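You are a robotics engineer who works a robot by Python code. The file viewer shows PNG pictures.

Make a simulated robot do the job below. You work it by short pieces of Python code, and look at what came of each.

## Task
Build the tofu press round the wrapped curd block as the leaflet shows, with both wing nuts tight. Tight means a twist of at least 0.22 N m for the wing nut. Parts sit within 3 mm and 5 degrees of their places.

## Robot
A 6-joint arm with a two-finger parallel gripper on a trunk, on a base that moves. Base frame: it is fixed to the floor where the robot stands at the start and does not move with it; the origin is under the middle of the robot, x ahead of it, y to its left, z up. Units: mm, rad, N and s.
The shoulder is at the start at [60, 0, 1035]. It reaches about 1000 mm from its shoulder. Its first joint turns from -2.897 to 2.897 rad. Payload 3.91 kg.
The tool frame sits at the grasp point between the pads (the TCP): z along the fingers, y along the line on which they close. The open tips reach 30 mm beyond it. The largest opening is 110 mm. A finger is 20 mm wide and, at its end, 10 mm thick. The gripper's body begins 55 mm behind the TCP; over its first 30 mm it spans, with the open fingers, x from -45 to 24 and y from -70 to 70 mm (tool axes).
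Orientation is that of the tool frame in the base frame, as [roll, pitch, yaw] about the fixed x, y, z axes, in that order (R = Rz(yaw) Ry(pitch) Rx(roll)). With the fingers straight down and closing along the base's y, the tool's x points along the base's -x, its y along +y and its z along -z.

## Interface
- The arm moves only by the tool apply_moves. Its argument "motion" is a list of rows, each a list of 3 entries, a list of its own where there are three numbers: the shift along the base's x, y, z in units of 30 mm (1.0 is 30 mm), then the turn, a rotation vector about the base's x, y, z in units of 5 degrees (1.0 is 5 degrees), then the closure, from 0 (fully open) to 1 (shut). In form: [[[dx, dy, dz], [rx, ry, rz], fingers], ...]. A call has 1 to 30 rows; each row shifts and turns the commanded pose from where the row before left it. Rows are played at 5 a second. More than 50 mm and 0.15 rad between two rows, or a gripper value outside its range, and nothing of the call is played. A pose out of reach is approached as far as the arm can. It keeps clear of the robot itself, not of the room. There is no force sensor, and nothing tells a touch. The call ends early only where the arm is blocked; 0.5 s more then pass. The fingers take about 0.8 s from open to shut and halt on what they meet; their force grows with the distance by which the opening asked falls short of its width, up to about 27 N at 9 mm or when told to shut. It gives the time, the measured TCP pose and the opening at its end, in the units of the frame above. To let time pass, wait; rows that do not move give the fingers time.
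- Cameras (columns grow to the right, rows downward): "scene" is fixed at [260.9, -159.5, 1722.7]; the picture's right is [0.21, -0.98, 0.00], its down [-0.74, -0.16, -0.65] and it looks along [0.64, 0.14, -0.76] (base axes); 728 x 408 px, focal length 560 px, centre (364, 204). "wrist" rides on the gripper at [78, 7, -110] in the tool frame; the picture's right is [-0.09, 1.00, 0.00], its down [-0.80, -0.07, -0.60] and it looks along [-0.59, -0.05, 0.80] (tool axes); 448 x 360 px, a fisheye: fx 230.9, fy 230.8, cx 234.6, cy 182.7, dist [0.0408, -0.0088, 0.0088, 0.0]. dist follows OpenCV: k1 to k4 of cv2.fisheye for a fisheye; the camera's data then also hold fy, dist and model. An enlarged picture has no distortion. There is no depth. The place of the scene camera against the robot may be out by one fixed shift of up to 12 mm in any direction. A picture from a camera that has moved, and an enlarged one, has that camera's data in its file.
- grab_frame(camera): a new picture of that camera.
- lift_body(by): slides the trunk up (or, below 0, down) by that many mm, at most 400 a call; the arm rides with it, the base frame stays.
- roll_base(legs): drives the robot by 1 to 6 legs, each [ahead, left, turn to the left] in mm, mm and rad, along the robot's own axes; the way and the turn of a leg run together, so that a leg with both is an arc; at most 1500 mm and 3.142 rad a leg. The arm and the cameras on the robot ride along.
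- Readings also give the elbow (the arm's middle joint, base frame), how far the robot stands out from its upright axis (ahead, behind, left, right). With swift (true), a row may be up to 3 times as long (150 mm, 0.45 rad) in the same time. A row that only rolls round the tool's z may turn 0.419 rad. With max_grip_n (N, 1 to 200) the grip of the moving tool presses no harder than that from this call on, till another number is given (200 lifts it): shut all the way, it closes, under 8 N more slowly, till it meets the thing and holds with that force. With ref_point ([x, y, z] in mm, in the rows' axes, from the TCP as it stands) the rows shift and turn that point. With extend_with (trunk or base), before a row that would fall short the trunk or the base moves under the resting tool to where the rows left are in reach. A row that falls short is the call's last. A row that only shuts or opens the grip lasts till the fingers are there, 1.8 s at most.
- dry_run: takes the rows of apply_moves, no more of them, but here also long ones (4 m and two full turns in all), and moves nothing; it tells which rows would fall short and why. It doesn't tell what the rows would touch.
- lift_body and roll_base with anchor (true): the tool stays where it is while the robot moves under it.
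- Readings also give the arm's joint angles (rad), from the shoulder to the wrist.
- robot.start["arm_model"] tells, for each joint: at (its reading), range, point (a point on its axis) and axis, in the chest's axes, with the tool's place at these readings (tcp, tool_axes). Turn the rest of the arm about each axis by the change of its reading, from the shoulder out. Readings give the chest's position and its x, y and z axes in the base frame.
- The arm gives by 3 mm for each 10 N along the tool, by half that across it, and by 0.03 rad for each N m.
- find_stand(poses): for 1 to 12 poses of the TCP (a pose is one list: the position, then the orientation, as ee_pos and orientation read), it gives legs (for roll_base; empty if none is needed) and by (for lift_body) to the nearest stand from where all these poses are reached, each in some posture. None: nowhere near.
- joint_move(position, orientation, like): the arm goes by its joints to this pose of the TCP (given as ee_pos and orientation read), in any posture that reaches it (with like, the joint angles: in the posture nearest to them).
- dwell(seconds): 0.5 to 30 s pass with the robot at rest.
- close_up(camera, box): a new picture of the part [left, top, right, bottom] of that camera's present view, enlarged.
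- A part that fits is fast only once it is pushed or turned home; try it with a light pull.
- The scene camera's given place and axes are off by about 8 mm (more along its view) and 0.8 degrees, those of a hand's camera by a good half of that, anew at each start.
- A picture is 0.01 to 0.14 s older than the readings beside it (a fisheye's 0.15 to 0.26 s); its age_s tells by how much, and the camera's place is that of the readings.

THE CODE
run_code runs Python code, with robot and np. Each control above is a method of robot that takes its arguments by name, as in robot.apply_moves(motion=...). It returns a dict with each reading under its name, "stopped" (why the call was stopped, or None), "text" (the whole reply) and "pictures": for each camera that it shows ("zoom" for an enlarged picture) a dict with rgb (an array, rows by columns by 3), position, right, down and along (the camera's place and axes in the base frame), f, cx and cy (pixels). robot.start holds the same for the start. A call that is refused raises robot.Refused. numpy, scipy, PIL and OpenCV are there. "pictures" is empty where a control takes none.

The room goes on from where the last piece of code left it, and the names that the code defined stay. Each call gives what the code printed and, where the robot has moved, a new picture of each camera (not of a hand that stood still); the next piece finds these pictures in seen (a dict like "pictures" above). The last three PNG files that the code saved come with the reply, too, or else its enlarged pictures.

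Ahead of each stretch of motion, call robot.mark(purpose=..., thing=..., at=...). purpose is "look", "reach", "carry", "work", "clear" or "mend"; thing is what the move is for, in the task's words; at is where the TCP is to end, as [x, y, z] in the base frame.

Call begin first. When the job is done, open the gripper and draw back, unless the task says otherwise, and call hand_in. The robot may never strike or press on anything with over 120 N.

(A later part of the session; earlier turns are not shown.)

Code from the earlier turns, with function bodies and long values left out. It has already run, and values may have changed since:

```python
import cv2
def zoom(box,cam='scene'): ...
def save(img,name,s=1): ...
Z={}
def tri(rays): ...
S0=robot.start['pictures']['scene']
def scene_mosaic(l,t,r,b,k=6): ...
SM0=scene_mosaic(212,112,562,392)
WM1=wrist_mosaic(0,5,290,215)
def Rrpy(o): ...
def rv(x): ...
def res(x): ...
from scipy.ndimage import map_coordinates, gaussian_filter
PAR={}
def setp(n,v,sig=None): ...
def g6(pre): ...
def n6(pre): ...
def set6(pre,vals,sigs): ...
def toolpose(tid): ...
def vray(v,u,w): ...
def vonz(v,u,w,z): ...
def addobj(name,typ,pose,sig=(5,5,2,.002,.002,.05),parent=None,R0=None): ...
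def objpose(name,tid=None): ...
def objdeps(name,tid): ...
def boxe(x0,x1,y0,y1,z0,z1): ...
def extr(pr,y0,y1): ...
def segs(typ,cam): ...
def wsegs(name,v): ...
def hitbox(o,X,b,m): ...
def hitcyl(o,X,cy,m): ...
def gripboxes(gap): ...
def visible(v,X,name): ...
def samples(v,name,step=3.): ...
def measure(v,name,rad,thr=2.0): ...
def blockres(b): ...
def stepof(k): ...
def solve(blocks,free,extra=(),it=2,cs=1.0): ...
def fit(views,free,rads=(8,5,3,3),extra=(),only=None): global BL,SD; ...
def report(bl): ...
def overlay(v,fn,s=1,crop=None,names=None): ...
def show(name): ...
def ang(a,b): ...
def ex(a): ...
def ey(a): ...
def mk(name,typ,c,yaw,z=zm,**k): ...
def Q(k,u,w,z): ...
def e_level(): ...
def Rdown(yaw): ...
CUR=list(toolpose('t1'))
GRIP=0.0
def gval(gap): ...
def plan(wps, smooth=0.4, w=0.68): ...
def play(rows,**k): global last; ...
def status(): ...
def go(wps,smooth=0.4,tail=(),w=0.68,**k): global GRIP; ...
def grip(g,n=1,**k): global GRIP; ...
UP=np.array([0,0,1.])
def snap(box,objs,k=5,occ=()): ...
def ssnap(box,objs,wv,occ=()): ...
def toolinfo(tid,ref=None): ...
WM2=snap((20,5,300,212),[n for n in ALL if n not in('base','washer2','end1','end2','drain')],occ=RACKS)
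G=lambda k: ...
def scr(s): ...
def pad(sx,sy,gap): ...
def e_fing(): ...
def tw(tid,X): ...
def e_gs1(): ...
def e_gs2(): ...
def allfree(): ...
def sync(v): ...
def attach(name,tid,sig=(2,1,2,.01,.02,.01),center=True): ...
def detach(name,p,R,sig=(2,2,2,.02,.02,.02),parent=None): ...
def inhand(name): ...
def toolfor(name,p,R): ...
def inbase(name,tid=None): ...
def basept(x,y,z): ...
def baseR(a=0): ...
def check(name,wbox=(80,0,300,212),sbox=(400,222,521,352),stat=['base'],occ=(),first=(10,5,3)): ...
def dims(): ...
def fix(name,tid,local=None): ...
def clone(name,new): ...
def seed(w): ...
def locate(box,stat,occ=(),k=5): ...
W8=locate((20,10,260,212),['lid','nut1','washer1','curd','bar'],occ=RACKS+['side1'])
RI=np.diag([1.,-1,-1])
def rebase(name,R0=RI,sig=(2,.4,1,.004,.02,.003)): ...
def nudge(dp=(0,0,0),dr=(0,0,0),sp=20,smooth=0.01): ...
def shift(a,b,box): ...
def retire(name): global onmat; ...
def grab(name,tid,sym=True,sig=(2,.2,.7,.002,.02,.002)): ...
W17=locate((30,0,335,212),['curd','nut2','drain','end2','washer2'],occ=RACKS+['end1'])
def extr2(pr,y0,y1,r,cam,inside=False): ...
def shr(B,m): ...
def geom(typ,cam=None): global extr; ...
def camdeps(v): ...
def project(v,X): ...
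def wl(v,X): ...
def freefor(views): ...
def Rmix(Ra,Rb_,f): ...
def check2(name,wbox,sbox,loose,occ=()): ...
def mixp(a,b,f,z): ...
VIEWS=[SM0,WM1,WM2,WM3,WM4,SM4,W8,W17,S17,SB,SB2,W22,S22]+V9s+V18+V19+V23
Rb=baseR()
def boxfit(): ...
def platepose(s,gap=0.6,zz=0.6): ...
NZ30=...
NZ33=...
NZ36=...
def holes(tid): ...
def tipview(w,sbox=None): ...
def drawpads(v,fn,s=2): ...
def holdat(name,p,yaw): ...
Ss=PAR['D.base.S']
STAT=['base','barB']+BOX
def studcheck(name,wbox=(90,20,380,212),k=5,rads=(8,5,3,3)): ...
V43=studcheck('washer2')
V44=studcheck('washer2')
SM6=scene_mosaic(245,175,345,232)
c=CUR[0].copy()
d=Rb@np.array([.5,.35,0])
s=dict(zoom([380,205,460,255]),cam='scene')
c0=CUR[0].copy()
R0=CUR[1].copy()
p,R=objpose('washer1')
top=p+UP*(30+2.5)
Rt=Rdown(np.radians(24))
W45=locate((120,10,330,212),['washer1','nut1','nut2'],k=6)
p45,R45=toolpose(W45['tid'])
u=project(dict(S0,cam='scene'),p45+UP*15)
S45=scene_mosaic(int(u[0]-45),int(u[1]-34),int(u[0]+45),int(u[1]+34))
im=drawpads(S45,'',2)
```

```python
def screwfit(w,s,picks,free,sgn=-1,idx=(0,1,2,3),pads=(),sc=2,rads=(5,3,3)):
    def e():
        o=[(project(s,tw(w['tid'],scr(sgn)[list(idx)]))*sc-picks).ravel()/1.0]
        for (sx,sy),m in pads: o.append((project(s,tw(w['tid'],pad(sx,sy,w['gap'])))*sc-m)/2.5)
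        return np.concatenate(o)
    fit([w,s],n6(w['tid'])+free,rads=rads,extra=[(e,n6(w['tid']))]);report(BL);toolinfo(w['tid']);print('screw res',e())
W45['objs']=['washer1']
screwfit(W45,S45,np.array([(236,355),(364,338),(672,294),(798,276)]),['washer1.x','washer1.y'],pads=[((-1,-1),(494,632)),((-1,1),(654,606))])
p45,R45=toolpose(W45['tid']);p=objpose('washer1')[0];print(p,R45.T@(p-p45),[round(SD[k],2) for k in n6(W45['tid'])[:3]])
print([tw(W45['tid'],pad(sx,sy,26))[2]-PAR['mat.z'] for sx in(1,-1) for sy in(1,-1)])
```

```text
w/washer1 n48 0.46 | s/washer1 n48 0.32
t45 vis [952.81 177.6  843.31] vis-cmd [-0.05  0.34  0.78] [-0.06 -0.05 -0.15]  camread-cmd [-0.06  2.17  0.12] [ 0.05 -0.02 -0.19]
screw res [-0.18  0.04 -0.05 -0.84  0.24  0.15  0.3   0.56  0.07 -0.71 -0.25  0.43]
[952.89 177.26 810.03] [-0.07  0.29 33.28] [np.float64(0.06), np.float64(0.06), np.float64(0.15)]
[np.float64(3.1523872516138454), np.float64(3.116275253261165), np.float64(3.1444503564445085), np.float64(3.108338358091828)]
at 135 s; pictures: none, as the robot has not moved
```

```python
def autoscrews(w,s,sgn=-1,idx=(0,1,2,3),R=7):
    g=gaussian_filter(s['rgb'].astype(np.float32).mean(2),1.0);out=[]
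    for X in tw(w['tid'],scr(sgn)[list(idx)]):
        q=project(s,X)
        for rr in(R+6,R+1,R):
            yy,xx=np.mgrid[int(q[1]-rr-3):int(q[1]+rr+4),int(q[0]-rr-3):int(q[0]+rr+4)];pa=g[yy,xx];dist=np.hypot(xx+.5-q[0],yy+.5-q[1])
            lo=pa[dist<rr].min();hi=np.median(pa[dist>=rr]);m=(dist<rr+1.5)*np.clip((hi-pa)/(hi-lo)*3-.6,0,1)
            q=np.array([(m*(xx+.5)).sum(),(m*(yy+.5)).sum()])/m.sum()
        out.append(q*2)
    return np.array(out)
print(autoscrews(W45,S45))
c=CUR[0].copy()
go([(c+R45[:,1]*.2-UP*2.6,None,None,10)],smooth=.2,tail=[GRIP,GRIP])
W46=locate((180,100,300,212),['washer1'],k=6)
S46=scene_mosaic(int(u[0]-45),int(u[1]-34),int(u[0]+45),int(u[1]+34));S46.update(tid=W46['tid'],gap=W46['gap'],objs=['washer1'])
pk=autoscrews(W46,S46);print(pk)
screwfit(W46,S46,pk,['washer1.x','washer1.y'])
p46,R46=toolpose(W46['tid']);print(R46.T@(p-p46),[tw(W46['tid'],pad(sx,sy,26))[2]-PAR['mat.z'] for sx in(1,-1) for sy in(1,-1)])
save(drawpads(S46,'',2)[450:700,380:760],'o1.png')
```

```text
[[237.01 356.09]
 [366.86 337.79]
 [672.24 294.86]
 [798.26 277.4 ]]
t 136.5 ee [954.3 177.8 839.5] ee-cmd [ 1.36  0.73 -0.43] rot [-0.08  0.09 -0.05] gap 26.5 q [-0.621, 0.84, 0.0, 1.632, -0.003, 0.67, 2.763]
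w/washer1 n48 0.60
t46 vis [952.93 176.46 840.51] vis-cmd [-0.01 -0.61  0.59] [-0.04 -0.08 -0.09]  camread-cmd [ 0.46  0.17 -1.06] [-0.02 -0.1  -0.09]
[[245.82 364.32]
 [375.86 345.63]
 [680.54 303.43]
 [806.43 285.64]]
w/washer1 n48 0.56 | s/washer1 n48 0.29
t46 vis [953.19 176.48 840.94] vis-cmd [ 0.25 -0.59  1.01] [-0.02 -0.03 -0.08]  camread-cmd [ 0.46  0.17 -1.06] [-0.02 -0.1  -0.09]
screw res [-0.1  -0.08 -2.25  0.71  0.78 -0.17  0.71  0.01]
[ 0.03 -0.85 30.91] [np.float64(0.7695597131840941), np.float64(0.7553708345370751), np.float64(0.7618076545702479), np.float64(0.7476187759232289)]
at 137 s; pictures: scene, wrist, o1.png
```

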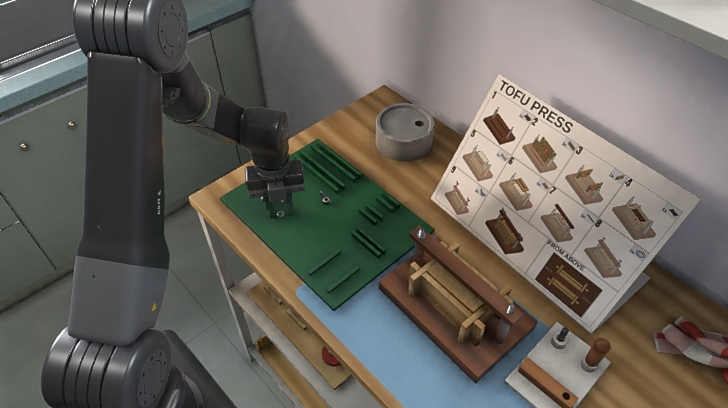

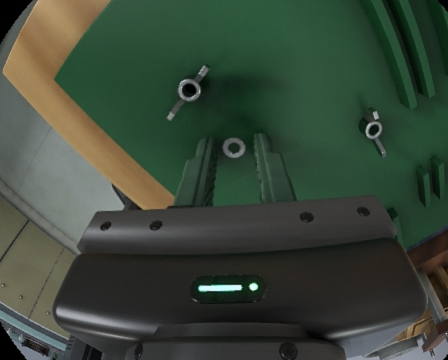

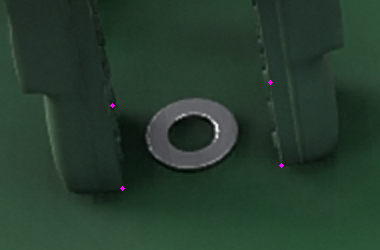

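```python
c=CUR[0].copy()
go([(c-R46[:,1]*.3-UP*.4,None,None,10)],smooth=.01,tail=[GRIP,1.0],max_grip_n=12)
W47=snap((180,100,300,212),[],k=6);seed(W47)
S47=scene_mosaic(int(u[0]-45),int(u[1]-34),int(u[0]+45),int(u[1]+34));S47.update(tid=W47['tid'],gap=W47['gap'],objs=['washer1'])
addobj('washer1','washer',[0,0,30.4,0,0,0],sig=(3,.3,.8,.02,.05,.001),parent='tool',R0=RI);W47['objs']=['washer1']
fit([W47],n6('washer1'),rads=(12,6,3,3))
screwfit(W47,S47,autoscrews(W47,S47),n6('washer1'));show('washer1');print(objpose('washer1',W47['tid'])[0])
save(np.hstack([drawpads(S47,'',2)[420:720,380:760],W47['rgb'][150:450,180:480]]),'o1.png')
```

```text
t 138.1 ee [954.  178.7 839.9] ee-cmd [1.18 1.36 0.37] rot [ 0.04  0.14 -0.05] gap 14.4 q [-0.621, 0.841, 0.0, 1.632, -0.002, 0.672, 2.763]
w/washer1 n26 0.99 | s/washer1 n38 0.39
t47 vis [952.46 177.07 840.72] vis-cmd [-0.36 -0.27  1.19] [ 0.03  0.22 -0.15]  camread-cmd [-1.27  0.69  1.32] [ 0.08  0.22 -0.17]
screw res [-0.21 -0.4  -1.84  0.38  0.86  0.06  0.92 -0.07]
washer1 [-1.46 -0.08 31.09] [ 0.16 -2.05  0.  ]
[950.97 176.57 809.63]
at 138 s; pictures: scene, wrist, o1.png
```

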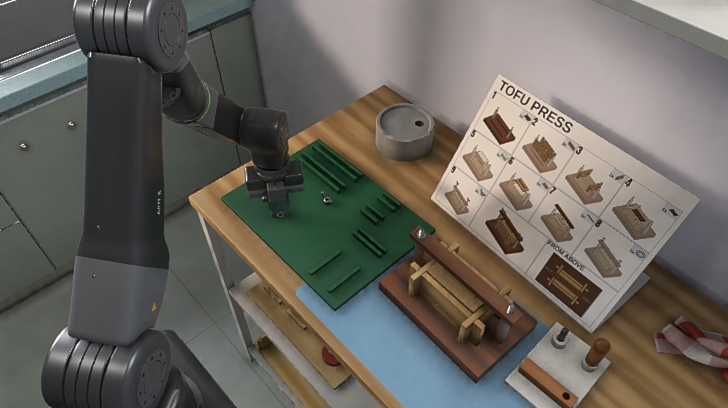

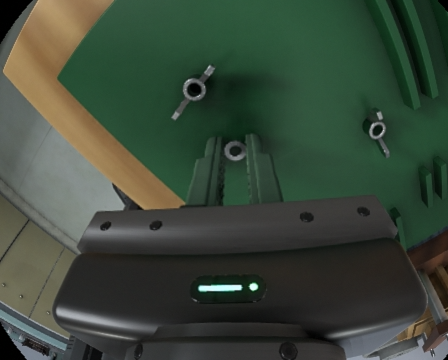

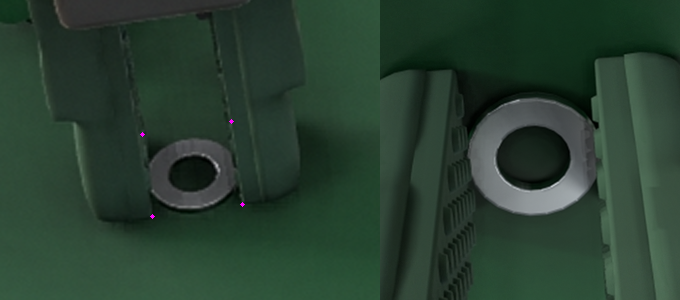

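```python
set6('washer1',[-1.46,0,30.8,0,0,0],[1,.3,.4,.02,.05,.001])
CUR[0]=CUR[0]+np.array([-.1,-.2,.5])
pt,Rt=holdat('washer1',basept(-Ss,0,115),np.radians(5))
c0=CUR[0].copy();R0=CUR[1].copy()
robot.mark(purpose='carry',thing='washer',at=(pt-UP*19).tolist())
go([(c0+UP*12,None,None,50),(mixp(c0,pt,.06,905),None,None,200),(mixp(c0,pt,.42,997),Rmix(R0,Rt,.45),None,235),(mixp(c0,pt,.96,995),Rt,None,220),(pt+UP*9,Rt,None,80),(pt,None,None,35)],smooth=.4,tail=[1,1])
V48=studcheck('washer1')
save(np.hstack([V48[1]['rgb'][60:380,200:520],V48[0]['rgb'][500:820,570:890]]),'o1.png',1.2)
```

```text
t 143.0 ee [ 754.3 -291.2  976.6] ee-cmd [ 0.79 -0.41  0.14] rot [ 0.11 -0.16 -0.24] gap 14.3 q [0.386, 0.791, 0.0, 1.192, 0.002, 1.157, 2.086]
w/base n101 0.52 | w/barB n71 1.08 | w/sideF n95 0.89 | w/sideN n63 0.53 | w/endP n1 2.92 | w/endM n26 0.46 | w/washer1 n38 0.70 | s/base n32 0.52 | s/barB n56 1.44 | s/sideF n5 0.76 | s/sideN n17 0.15 | s/endM n32 0.35 | s/washer1 n28 1.02
t48 vis [ 753.93 -291.9   976.16] vis-cmd [ 0.42 -1.11 -0.29] [ 0.26 -0.01 -0.27]  camread-cmd [-0.37  0.85 -0.5 ] [ 0.22 -0.18 -0.29]
washer1 [-2.07 -0.01 30.43] [ 0.01  1.92 -0.  ]
from stud [ -0.91  -0.45 115.08] [  0.24   1.87 -48.81]
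at 143 s; pictures: scene, wrist, o1.png
```

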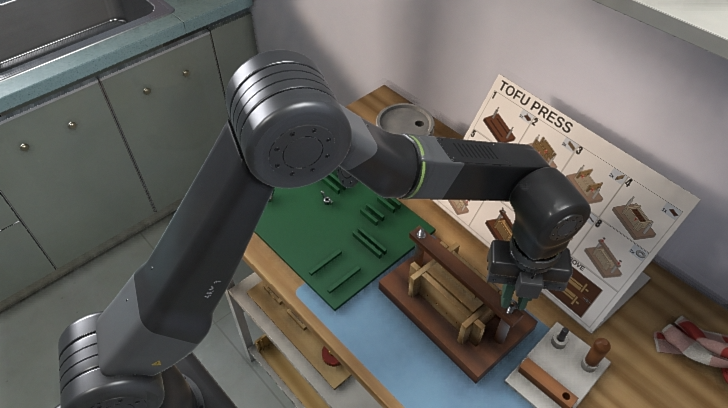

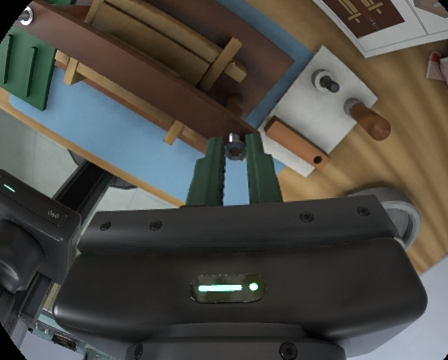

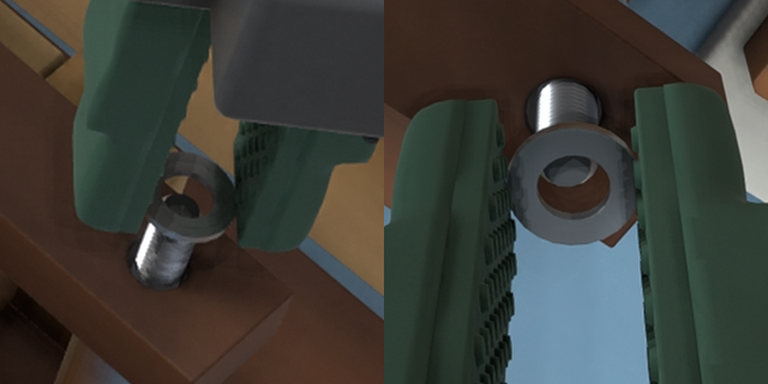

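```python
c=CUR[0].copy();d=Rb@np.array([.7,.35,0])
go([(c+d-UP*1,None,None,5),(c+d-UP*6,None,None,10)],smooth=.2,tail=[1,1])
V49=studcheck('washer1')
save(np.hstack([V49[1]['rgb'][60:380,200:520],V49[0]['rgb'][500:820,570:890]]),'o1.png',1.2)
```

```text
t 144.6 ee [ 754.3 -289.   971.2] ee-cmd [0.66 1.02 0.74] rot [ 0.1  -0.05 -0.24] gap 14.3 q [0.384, 0.794, 0.0, 1.201, 0.0, 1.147, 2.089]
w/base n104 0.35 | w/barB n71 1.41 | w/sideF n96 1.12 | w/sideN n66 0.52 | w/endP n1 3.26 | w/endM n49 0.21 | w/washer1 n37 0.33 | s/base n38 0.49 | s/barB n58 1.29 | s/sideF n4 0.93 | s/sideN n24 0.23 | s/endM n33 0.38 | s/washer1 n29 0.46
t49 vis [ 754.43 -289.37  972.46] vis-cmd [0.79 0.65 2.  ] [ 0.3   0.09 -0.22]  camread-cmd [-0.63  1.13  1.76] [ 0.25 -0.07 -0.21]
washer1 [-2.3  -0.02 30.22] [-0.66  0.76  0.  ]
from stud [  1.26   0.88 111.59] [ -0.37   0.81 -48.76]
at 145 s; pictures: scene, wrist, o1.png
```

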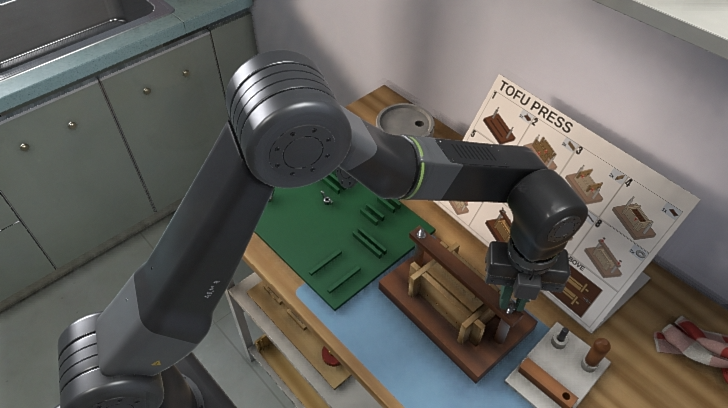

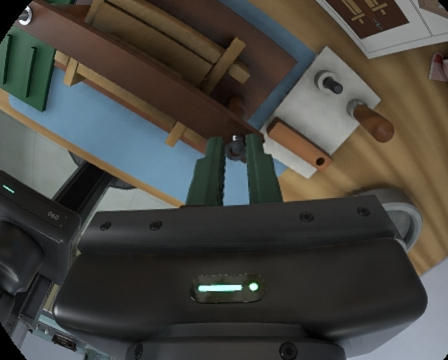

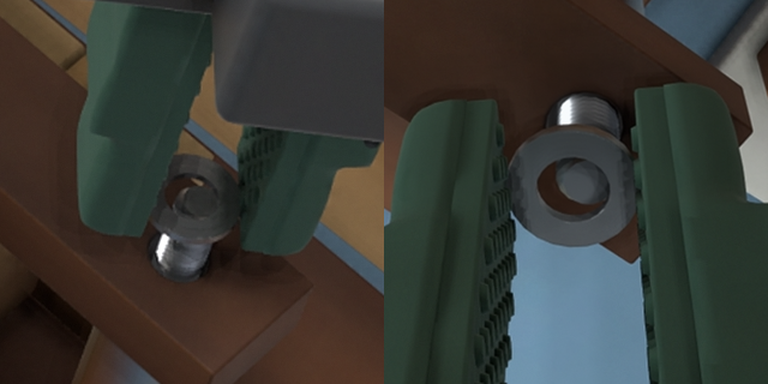

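```python
c=CUR[0].copy();d=Rb@np.array([-1.0,-.65,0])
go([(c+UP*1.0,None,None,10),(c+d+UP*1.0,None,None,3),(c+d-UP*.8,None,None,8)],smooth=.01,tail=[1,1])
V50=studcheck('washer1')
save(np.hstack([V50[1]['rgb'][60:380,200:520],V50[0]['rgb'][500:820,570:890]]),'o1.png',1.2)
```

```text
t 145.9 ee [ 753.7 -291.4  969.7] ee-cmd [ 0.13 -0.19  0.04] rot [ 0.11 -0.16 -0.24] gap 14.3 q [0.386, 0.799, 0.0, 1.201, 0.002, 1.141, 2.086]
w/base n103 0.34 | w/barB n66 0.76 | w/sideF n96 1.44 | w/sideN n63 0.97 | w/endM n26 0.38 | w/washer1 n32 0.55 | s/base n37 0.48 | s/barB n49 1.45 | s/sideF n4 1.19 | s/sideN n26 0.23 | s/endM n33 0.31 | s/washer1 n23 0.83
t50 vis [ 754.48 -290.95  968.84] vis-cmd [ 0.91  0.26 -0.82] [ 0.31  0.09 -0.19]  camread-cmd [ 0.98  0.82 -0.35] [ 0.26 -0.29 -0.21]
washer1 [-2.2  -0.02 29.84] [-1.46  0.6   0.  ]
from stud [  0.08  -0.18 108.34] [ -1.17   0.64 -48.73]
at 146 s; pictures: scene, wrist, o1.png
```

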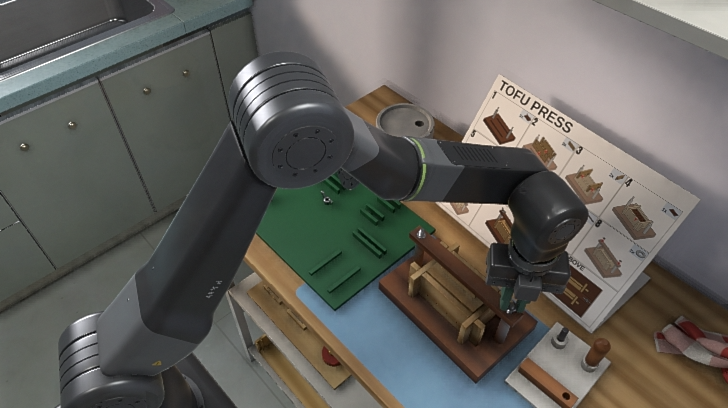

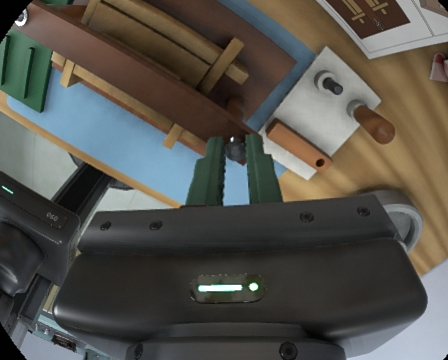

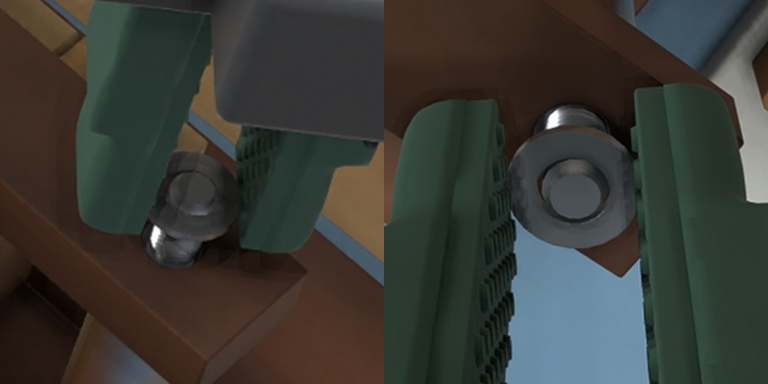

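```python
c=CUR[0].copy()
go([(c-UP*11.2,None,None,25)],smooth=.2,tail=[1])
robot.mark(purpose='clear',thing='washer',at=(CUR[0]+UP*30).tolist())
grip(gval(26),max_grip_n=200)
s=dict(zoom([470,280,550,335]),cam='scene')
NS1=dict(zoom([250,180,290,215]),cam='scene');NS2=dict(zoom([308,182,348,217]),cam='scene')
def cropat(v,X,h):
    q=project(v,X);l,t=int(q[0]-h),int(q[1]-h);o=dict(v);o['rgb']=v['rgb'][t:t+2*h,l:l+2*h].copy();o.pop('sm',None);o['cx']=v['cx']-l;o['cy']=v['cy']-t;return o
NS1=cropat(NS1,g6('nut1')[:3]+UP*10,70);NS2=cropat(NS2,g6('nut2')[:3]+UP*10,70)
save(np.hstack([NS1['rgb'],NS2['rgb']]),'o1.png',5);save(np.hstack([NZ33[0]['rgb'],NZ36[0]['rgb'],NZ30[0]['rgb']])[40:440],'o2.png',1.3);save(s['rgb'][100:330,250:480],'o3.png')
```

```text
t 147.0 ee [ 755.3 -289.8  958.4] ee-cmd [ 1.73  1.41 -0.06] rot [-0.02 -0.17 -0.24] gap 14.3 q [0.386, 0.813, 0.0, 1.213, 0.002, 1.114, 2.086]
t 147.8 ee [ 755.3 -290.   958.5] ee-cmd [1.73 1.21 0.04] rot [ 0.11 -0.16 -0.24] gap 26.0 q [0.386, 0.813, 0.0, 1.211, 0.002, 1.117, 2.086]
at 148 s; pictures: scene, wrist, o1.png, o2.png, o3.png
```

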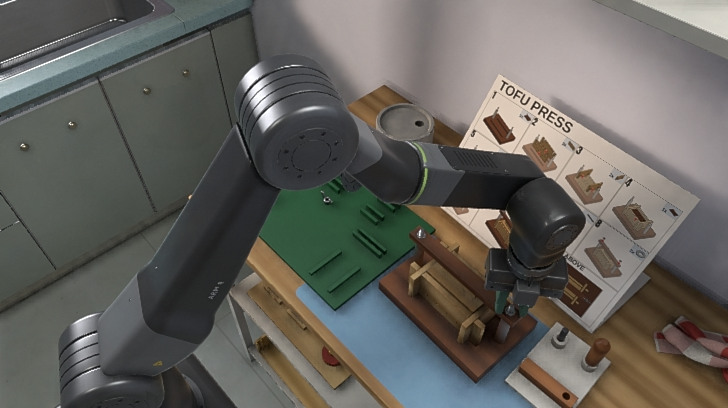

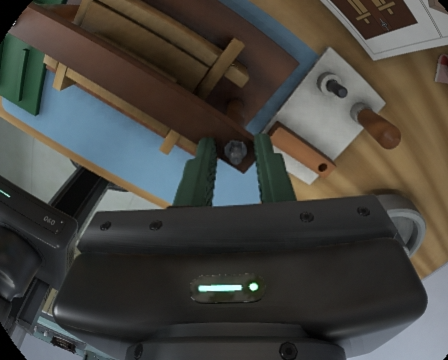

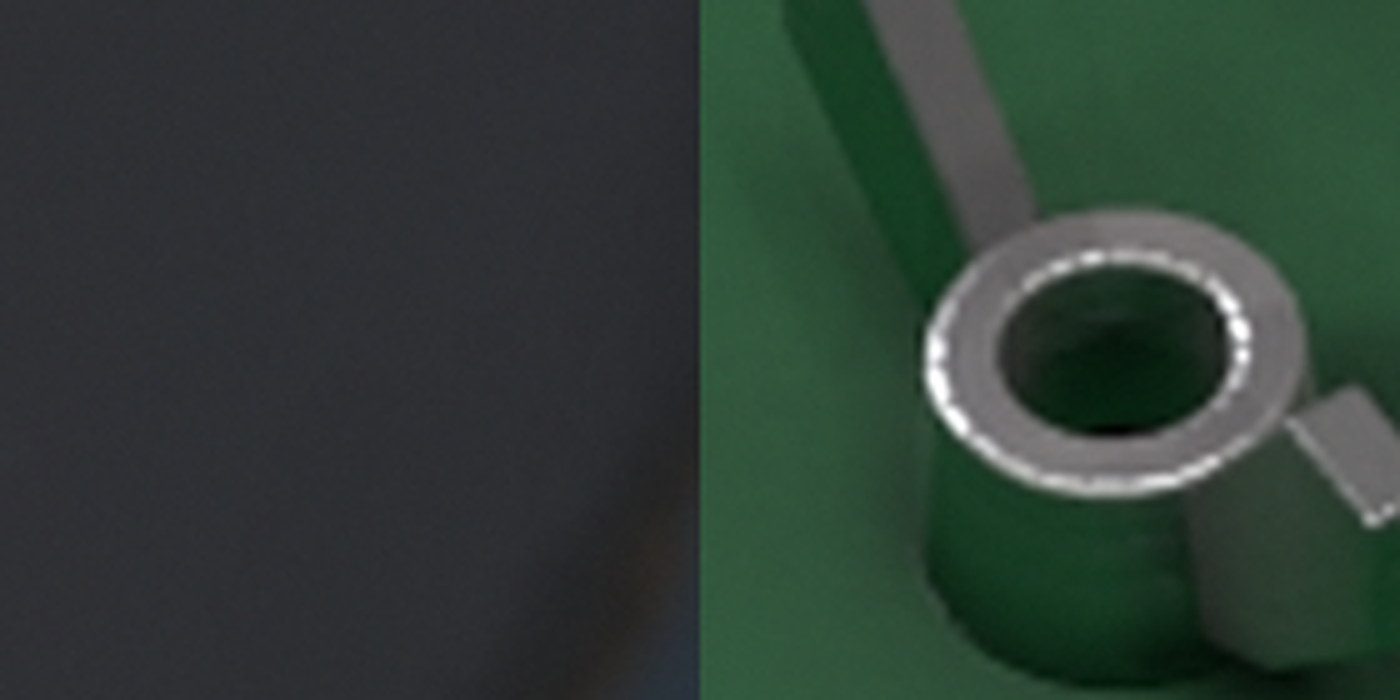

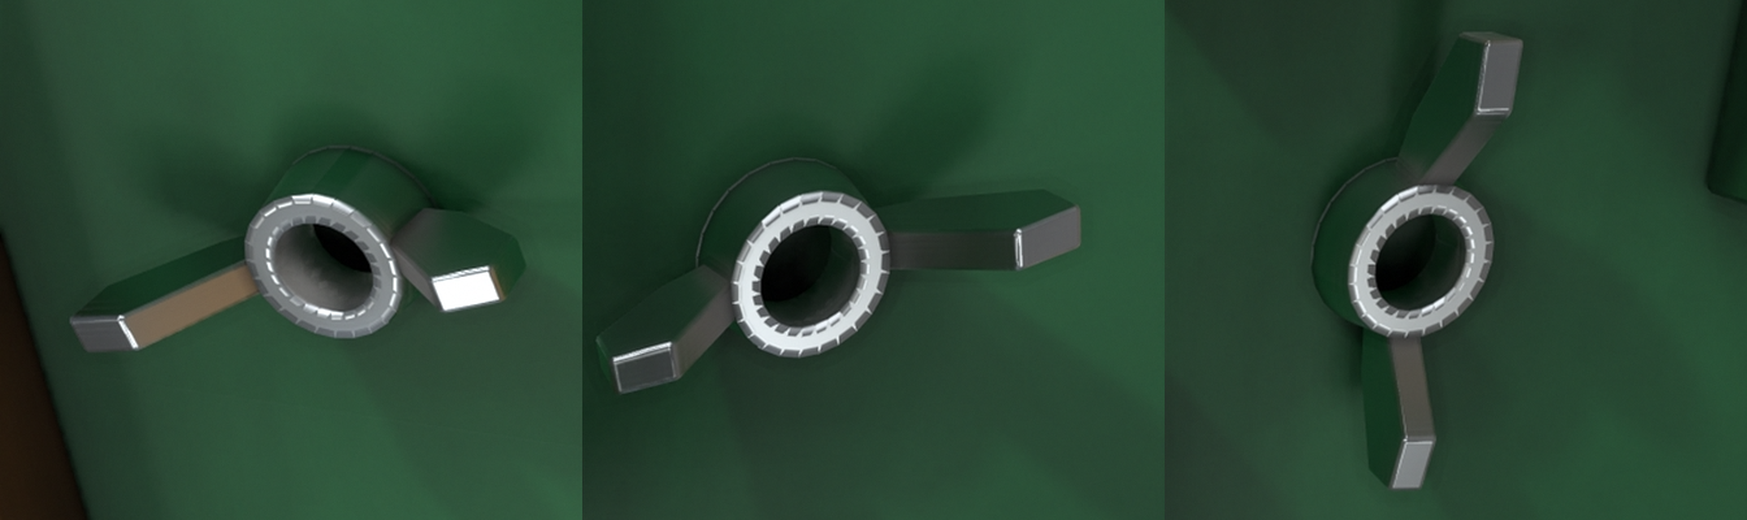

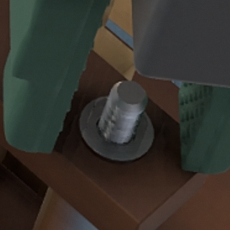

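```python
def pz(v,i,u,w): return vray(v,u/1.3-448*i,w/1.3+40)
vc=dict(Z['c'],cam='scene');n0=g6('nut1_0')[:3]
A=tri([pz(NZ33[0],0,104,334),pz(NZ36[0],1,647,368),vray(vc,547/2,231/2)]);B=tri([pz(NZ33[0],0,467.5,288.5),pz(NZ36[0],1,1048.5,237),vray(vc,629/2,152/2)]);Hc=tri([pz(NZ33[0],0,324,268),pz(NZ36[0],1,811,276),vray(vc,591/2,213/2)])
print(A[0]-n0,A[1],B[0]-n0,B[1],Hc[0]-n0,Hc[1]);yaw1=ang(B[0],A[0]);print(np.degrees(yaw1),np.linalg.norm(A[0]-B[0])/2)
Rn=Rrpy([0,0,yaw1]);cen=(A[0]+B[0])/2;cen[2]=n0[2]
def onplane(r,y):
    o,d=r;o=Rn.T@(o-cen);d=Rn.T@d;return o+d*(y-o[1])/d[1]
def ontop(r):
    o,d=r;return Rn.T@(o+d*((A[0][2]+B[0][2])/2-o[2])/d[2]-cen)
print([ontop(pz(NZ36[0],1,*q)) for q in[(1016,230),(1078,205),(1081,243),(1019,270)]])
print([onplane(pz(NZ36[0],1,*q),1.5) for q in[(1016,230),(1078,205),(1045,190),(930,198),(890,231),(885,204)]])
print([onplane(pz(NZ33[0],0,*q),1.5) for q in[(431,280),(493,265),(516,238),(470,213),(428,208),(393,245)]])
```

```text
[-15.63   5.8   19.12] [np.float64(0.16000398717179187), np.float64(0.2012368186216853), np.float64(0.12646074381403394)] [15.5  -5.9  19.07] [np.float64(0.08975197286974503), np.float64(0.1294035046954899), np.float64(0.07986595065263623)] [-0.04  0.2  10.31] [np.float64(0.193102447325523), np.float64(0.15924146875292824), np.float64(0.2150484706181567)]
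-20.591364792569884 16.628973941992413
[array([14.02,  1.32, 19.09]), array([18.83,  1.68, 19.09]), array([19.03, -1.39, 19.09]), array([14.15, -1.95, 19.09])]
[array([13.84,  1.5 , 19.6 ]), array([19.04,  1.5 , 18.56]), array([18.87,  1.5 , 12.49]), array([12.1 ,  1.5 ,  4.65]), array([6.98, 1.5 , 9.82]), array([8.97, 1.5 , 2.13])]
[array([14.24,  1.5 , 19.8 ]), array([19.27,  1.5 , 18.15]), array([19.56,  1.5 , 12.36]), array([12.61,  1.5 ,  4.36]), array([7.5 , 1.5 , 1.49]), array([ 7.23,  1.5 , 10.16])]
at 148 s; pictures: none, as the robot has not moved
```

```python
_geom1=geom
def geom(typ,cam=None):
    if typ!='nut': return _geom1(typ,cam)
    D=lambda k:PAR['D.nut.'+k]
    pr=[(6.9,1.4),(12.5,4.5),(D('w1'),12.4),(D('w1')-.1,D('H2')),(D('w0'),D('H2')),(6.9,D('H')-.3)];E=[];B=[];t=D('t')/2
    for s in(1,-1):
        e=extr([(s*x,z) for x,z in pr],-t,t);E+=[q for q in e if max(abs(q[0][0]),abs(q[1][0]))>7.5]
        for x0,x1,z0,z1 in[(7,12.5,4.5,10),(9,14.5,7,12.4),(11,17,10,15),(13,19,12.4,17.5),(14.2,19,12.4,D('H2'))]: B.append((min(s*x0,s*x1),max(s*x0,s*x1),-t,t,z0,z1))
    C=[(0,0,D('H')-.4,D('R')-.1),(0,0,D('H')-.5,D('r')),(0,0,.4,D('R')-.1)];Y=[(0,0,.5,D('H')-.5,D('R')-.15)]
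    if cam is not None:
        dd=np.linalg.norm(cam[:2]);a0=np.arctan2(cam[1],cam[0]);da=np.arccos(min(1,D('R')/dd))
        for a in(a0-da,a0+da): E.append([(D('R')*np.cos(a),D('R')*np.sin(a),0),(D('R')*np.cos(a),D('R')*np.sin(a),D('H'))])
    return np.array(E,float),B,C,Y
for k,vv in dict(w0=14.1,w1=19.1,H2=19.1,t=3.2,H=10.3,R=7,r=4).items(): setp('D.nut.'+k,vv,.3)
setp('nut1_0.c',yaw1,.1);setp('nut2_0.c',np.radians(60),.2)
vs=[dict(SM0,objs=['nut1_0','nut2_0'],occ=[]),dict(WM1,objs=['nut1_0','nut2_0'],occ=[]),dict(WM2,objs=['nut1_0','nut2_0'],occ=['side1_0']),dict(W17,objs=['nut2_0'],occ=[]),dict(W8,objs=['nut1_0'],occ=[])]
e=np.array([vonz(WM1,*q,829.1) for q in[(783,602),(882,601)]]);setp('nut2_0.c',ang(e[1],e[0]),.1)
fit(vs,[n+'.'+k for n in('nut1_0','nut2_0') for k in 'xyc']+[k for k in PAR if k.startswith('D.nut')],rads=(5,3,3));report(BL);show('nut1_0');show('nut2_0')
print({k:round(PAR[k],2) for k in PAR if k.startswith('D.nut')})
v=dict(zoom([266,158,387,226]),cam='scene',objs=['nut2']);d=g6('nut2');set6('nut2',[d[0]-.5,d[1]-2,PAR['mat.z'],0,0,PAR['nut2_0.c']],[3,3,.05,.001,.001,.05])
fit([v],n6('nut2'),rads=(8,5,3,3));report(BL);show('nut2')
sh=g6('nut2')[:3]-g6('nut2_0')[:3];set6('nut1',list(g6('nut1_0')[:3]+sh+[-.8,0,0])+[0,0,PAR['nut1_0.c']],[3,3,.05,.001,.001,.05]);show('nut1')
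CUR[0]=CUR[0]+np.array([.5,.1,0]);CUR[1]=rv(np.radians([.1,0,-.1]))@CUR[1]
c0=CUR[0].copy();R0=CUR[1].copy()
p=g6('nut1')[:3];yw=PAR['nut1.c']+np.pi;top=p+UP*(30+13);Rt=Rdown(yw)
robot.mark(purpose='reach',thing='wing nut',at=(p+UP*33.5).tolist())
go([(c0+UP*30,None,None,130),(mixp(c0,top,.08,995),Rmix(R0,Rt,.08),None,220),(mixp(c0,top,.55,995),Rmix(R0,Rt,.52),None,235),(top+UP*35,Rt,None,235),(top,None,None,80)],tail=[GRIP,GRIP],w=.73)
W51=locate((150,50,330,212),['nut1'],k=6)
p51,R51=toolpose(W51['tid']);print(R51.T@(p-p51))
overlay(W51,'o1.png',.7)
```

```text
s/nut1_0 n83 0.38 | s/nut2_0 n79 0.42 | w/nut1_0 n66 0.38 | w/nut2_0 n85 0.45 | w/nut1_0 n66 0.77 | w/nut2_0 n76 0.36 | w/nut2_0 n77 0.24 | w/nut1_0 n79 0.63
nut1_0 [985.56 220.68 809.97] [ -0.02  -0.   -20.85]
nut2_0 [1004.81   95.55  810.03] [ 0.02 -0.   49.83]
{'D.nut.H': np.float64(10.31), 'D.nut.R': np.float64(7.02), 'D.nut.r': np.float64(4.39), 'D.nut.w0': np.float64(13.95), 'D.nut.w1': np.float64(19.33), 'D.nut.H2': np.float64(19.14), 'D.nut.t': np.float64(3.2)}
s/nut2 n79 0.36
nut2 [1006.2    89.54  810.03] [ 0.   -0.   49.82]
nut1 [986.15 214.68 809.98] [  0.     0.   -20.85]
t 153.8 ee [987.3 214.5 852.3] ee-cmd [ 1.15 -0.18 -0.68] rot [ 0.43 -0.1  -0.04] gap 26.0 q [-0.688, 0.855, 0.0, 1.532, 0.01, 0.752, 0.459]
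w/nut1 n50 1.08
t51 vis [985.41 214.68 851.95] vis-cmd [-0.74  0.   -1.02] [ 0.25  0.15 -0.04]  camread-cmd [-1.28 -0.87 -1.19] [ 0.23  0.14 -0.04]
[-0.86  0.13 41.97]
at 154 s; pictures: scene, wrist, o1.png
```

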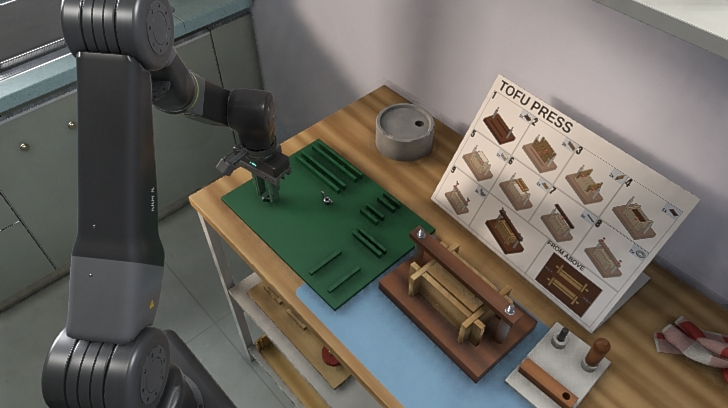

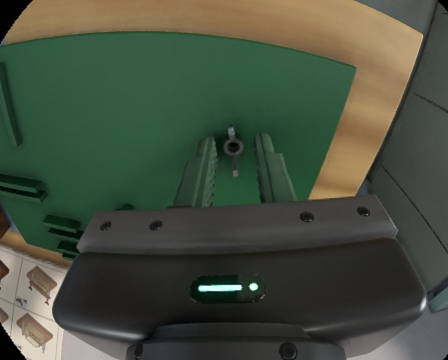

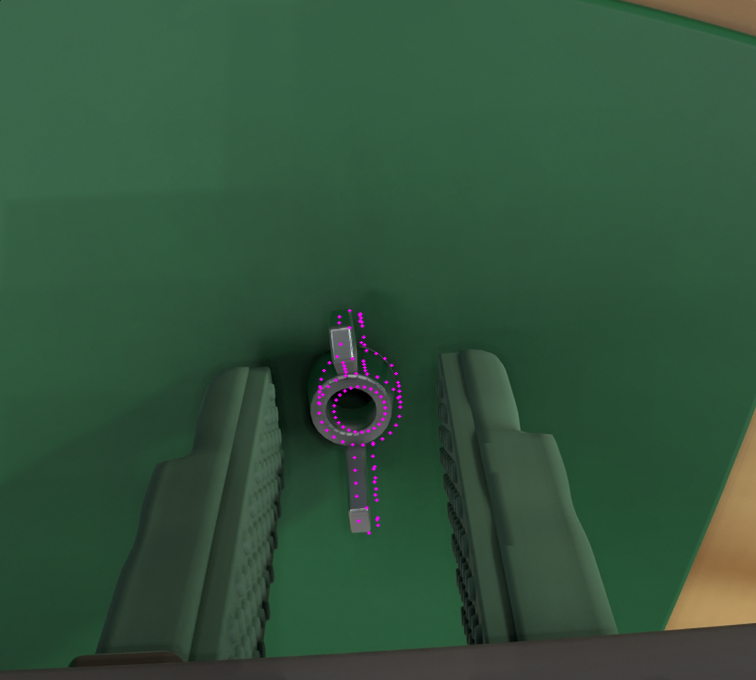

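```python
tid=W51['tid'];seed(W51)
q=vonz(W51,351/.7,409/.7,PAR['mat.z']+10);set6('nut1',[q[0],q[1],PAR['mat.z'],0,0,PAR['nut1_0.c']],[2,2,.05,.001,.001,.05])
S51=dict(zoom([205,135,326,203]),cam='scene',tid=tid,gap=26,objs=['nut1'])
fit([W51],n6('nut1'),rads=(5,3,3));fit([W51,S51],n6('nut1')+n6(tid),rads=(4,3,3));report(BL);show('nut1');toolinfo(tid)
p=g6('nut1')[:3];p51,R51=toolpose(tid);rel=R51.T@(p-p51);print(rel)
im=drawpads(S51,'',2)
for X in tw(tid,scr(1)):
    qq=project(S51,X)*2;cv2.circle(im,(int(qq[0]),int(qq[1])),2,(255,0,255),-1);print(qq)
save(im[100:816,300:1100],'o1.png',.8)
overlay(W51,'o2.png',1,crop=(350,400,700,800))
```

```text
w/nut1 n74 0.51 | s/nut1 n25 0.97
nut1 [984.94 212.04 810.03] [ -0.    -0.   -20.96]
t51 vis [984.73 213.43 851.96] vis-cmd [-1.42 -1.24 -1.02] [ 0.24  0.16 -0.04]  camread-cmd [-1.28 -0.87 -1.19] [ 0.23  0.14 -0.04]
[-0.87 -1.35 41.93]
[821.33 562.33]
[724.33 510.95]
[494.35 389.12]
[401.67 340.03]
at 154 s; pictures: o1.png, o2.png
```

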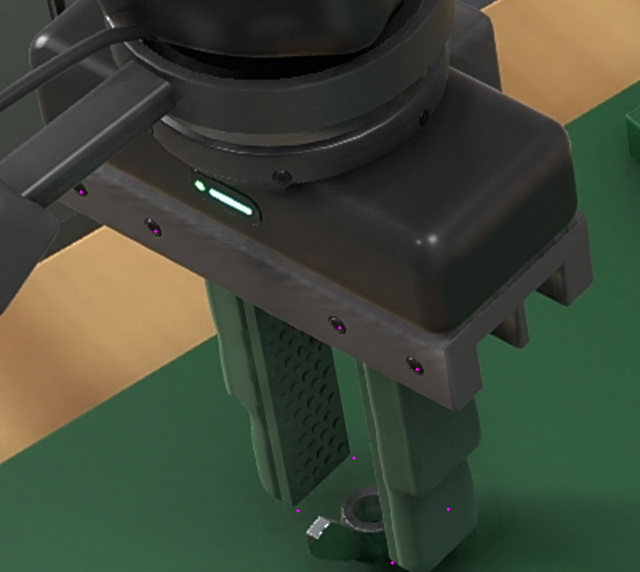

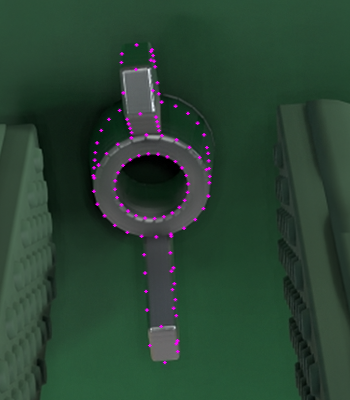

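```python
c=CUR[0].copy()
go([(c+R51@np.array([-.6,-1.1,4]),None,None,25),(c+R51@np.array([-.6,-1.1,9.0]),None,None,25)],smooth=.2,tail=[GRIP,1.0],max_grip_n=15)
W52=snap((180,95,300,212),[],k=6);seed(W52)
clone('nut1','nut1_1')
addobj('nut1','nut',[0,0,33,0,0,0],sig=(2,.3,.6,.01,.01,.05),parent='tool',R0=RI);W52['objs']=['nut1']
fit([W52],n6('nut1'),rads=(10,5,3,3));report(BL);show('nut1')
overlay(W52,'o1.png',1,crop=(150,100,520,560))
```

```text
t 155.5 ee [987.  213.6 844.2] ee-cmd [0.71 0.13 0.23] rot [ 0.41 -0.15 -0.04] gap 15.0 q [-0.688, 0.869, 0.0, 1.534, 0.01, 0.735, 0.457]
w/nut1 n75 0.47
nut1 [-0.31  0.02 33.85] [ 0.14 -0.4  -0.17]
at 156 s; pictures: scene, wrist, o1.png
```

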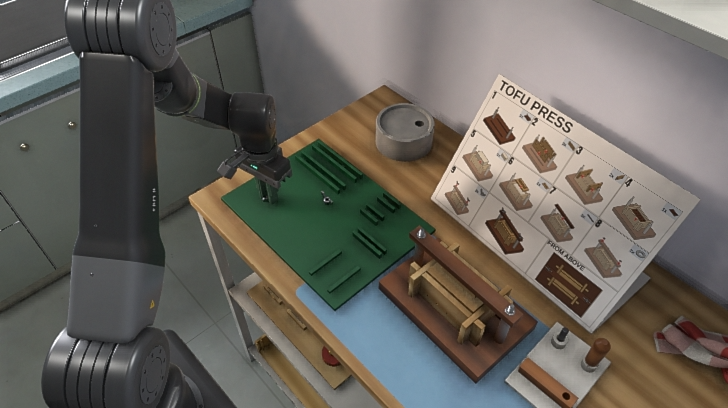

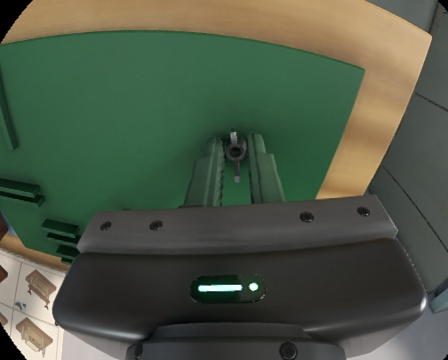

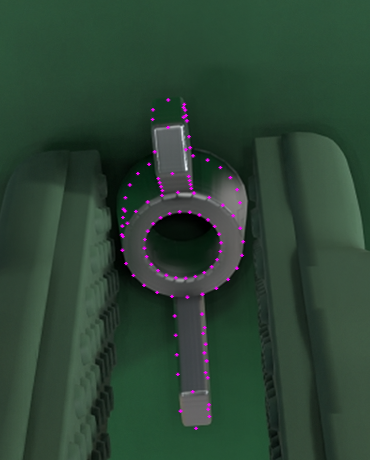

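```python
set6('nut1',[-.2,0,33.5,0,0,0],[1,.3,.5,.005,.005,.05])
CUR[0]=CUR[0]+np.array([-.4,-.4,-.2]);CUR[1]=rv(np.radians([.1,0,0]))@CUR[1]
pt,Rt=holdat('nut1',basept(-Ss,0,114.5),np.radians(290))
c0=CUR[0].copy();R0=CUR[1].copy()
wp=[(c0+UP*12,None,None,40),(mixp(c0,pt,.06,905),Rmix(R0,Rt,.07),None,200),(mixp(c0,pt,.42,1000),Rmix(R0,Rt,.45),None,235),(mixp(c0,pt,.96,998),Rmix(R0,Rt,.97),None,220),(pt+UP*9,Rt,None,80),(pt,None,None,35)]
rows,_,S=plan(wp,w=.73);print(len(rows),robot.dry_run(motion=rows)['text'])
robot.mark(purpose='carry',thing='wing nut',at=(pt-UP*3).tolist())
go(wp,tail=[1,1,1],w=.73)
V53=studcheck('nut1',wbox=(120,20,400,212))
overlay(V53[0],'o1.png',.7);save(np.hstack([V53[1]['rgb'][60:380,200:520],V53[0]['rgb'][500:820,420:740]]),'o2.png',1.2)
```

```text
22 every row is in reach
t 161.3 ee [ 753.8 -289.9  978.1] ee-cmd [ 1.68  1.21 -0.56] rot [ 0.18  0.16 -0.02] gap 14.4 q [0.386, 0.789, 0.0, 1.194, -0.002, 1.164, -2.892]
w/base n145 0.73 | w/barB n62 1.25 | w/sideF n128 0.65 | w/sideN n15 0.20 | w/endP n8 0.88 | w/endM n72 0.59 | w/nut1 n63 0.68 | s/base n32 0.47 | s/barB n49 1.68 | s/sideF n10 0.05 | s/sideN n17 0.22 | s/endM n36 0.33 | s/nut1 n10 1.64
t53 vis [ 752.44 -291.73  978.05] vis-cmd [ 0.32 -0.63 -0.6 ] [ 0.03  0.27 -0.07]  camread-cmd [-0.4   1.23 -1.18] [0.1  0.12 0.06]
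nut1 [-0.45  0.2  33.86] [-0.11 -0.06  0.45]
from stud [ -0.42  -0.17 113.54] [  -0.34    0.03 -123.17]
at 161 s; pictures: scene, wrist, o1.png, o2.png
```

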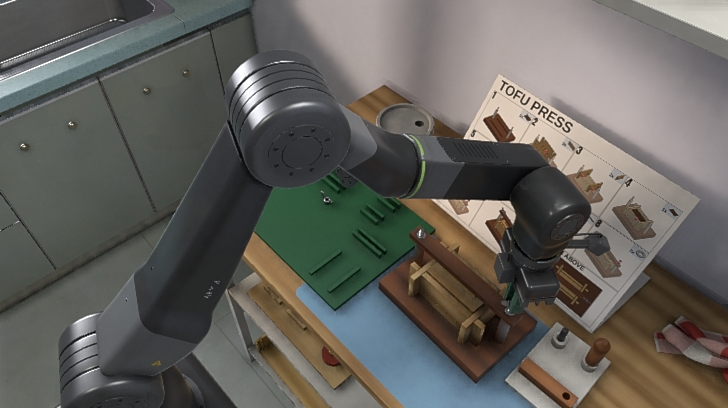

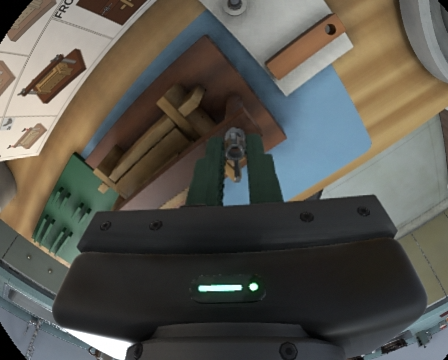

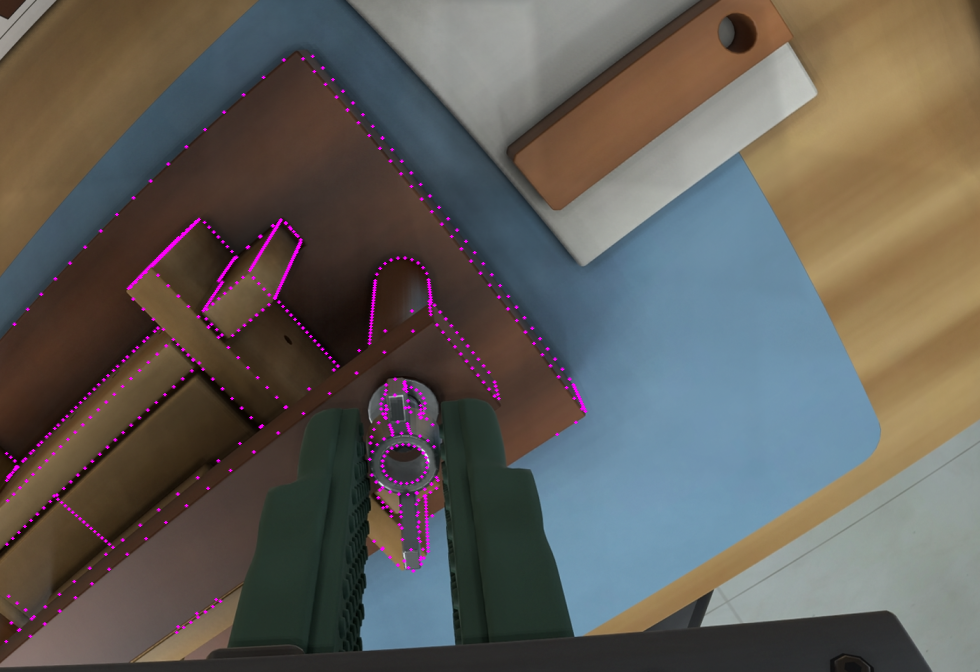

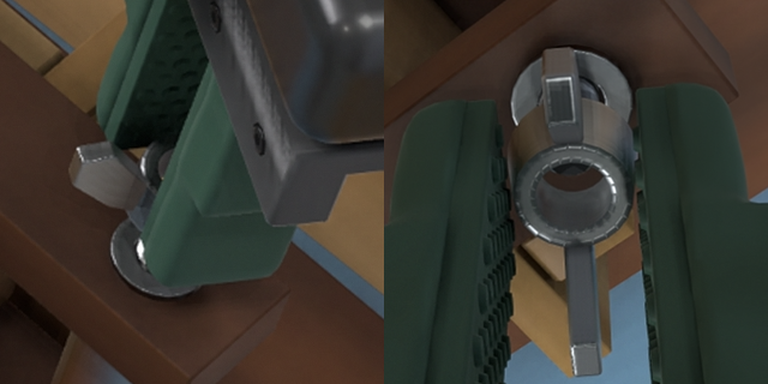

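```python
c=CUR[0].copy()
go([(c+Rb@np.array([.15,.05,-4.3]),None,None,8)],smooth=.2,tail=[1,1])
V54=studcheck('nut1',wbox=(120,20,400,212))
vs=V53+V54+V50+V48+V44+V43
for v in vs: v['objs']=[n for n in v['objs'] if n in STAT]
set6('barB',[0,0,82,0,0,0],[1,1,.3,.003,.001,.005])
fit(vs,n6('barB')+sum([n6(v['tid']) for v in vs],[]),rads=(5,3,3));show('barB')
for v in V54: v['objs']=v['objs']+['nut1']
fit(V54,n6('nut1')+n6(V54[0]['tid']),rads=(4,3));report(BL);toolinfo(V54[0]['tid']);show('nut1');print(inbase('nut1',V54[0]['tid']))
save(np.hstack([V54[1]['rgb'][60:380,200:520],V54[0]['rgb'][500:820,420:740]]),'o2.png',1.2)
```

```text
t 162.6 ee [ 752.4 -290.9  973.7] ee-cmd [ 0.23  0.05 -0.66] rot [ 0.09  0.25 -0.02] gap 14.4 q [0.386, 0.794, 0.0, 1.197, -0.002, 1.154, -2.892]
w/base n145 0.68 | w/barB n62 1.10 | w/sideF n126 0.69 | w/sideN n13 0.63 | w/endP n7 0.40 | w/endM n73 0.58 | w/nut1 n63 0.50 | s/base n34 0.45 | s/barB n50 1.66 | s/sideF n9 0.11 | s/sideN n23 0.17 | s/endM n33 0.26 | s/nut1 n10 1.26
t54 vis [ 753.1  -290.93  974.36] vis-cmd [0.93 0.03 0.  ] [-0.04  0.27 -0.07]  camread-cmd [-0.98 -0.49  0.37] [0.06 0.13 0.07]
nut1 [-0.91  0.15 33.8 ] [-0.15 -0.17  0.78]
from stud [  0.88   0.1  109.9 ] [  -0.41   -0.14 -122.83]
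barB [-0.21  0.38 82.02] [-0.21 -0.02 -0.16]
w/base n147 0.65 | w/barB n71 0.64 | w/sideF n125 0.55 | w/sideN n12 1.18 | w/endP n7 0.17 | w/endM n74 0.60 | w/nut1 n63 0.47 | s/base n33 0.44 | s/barB n50 0.73 | s/sideF n10 0.11 | s/sideN n23 0.17 | s/endM n34 0.25 | s/nut1 n11 0.87
t54 vis [ 752.9  -291.14  974.35] vis-cmd [ 0.72 -0.19 -0.  ] [ 0.03  0.18 -0.01]  camread-cmd [-0.98 -0.49  0.37] [0.06 0.13 0.07]
nut1 [-0.89  0.15 33.77] [-0.13 -0.18  0.81]
(array([-101.12,    0.11,  109.92]), array([  -0.29,   -0.11, -122.75]))
at 163 s; pictures: scene, wrist, o2.png
```

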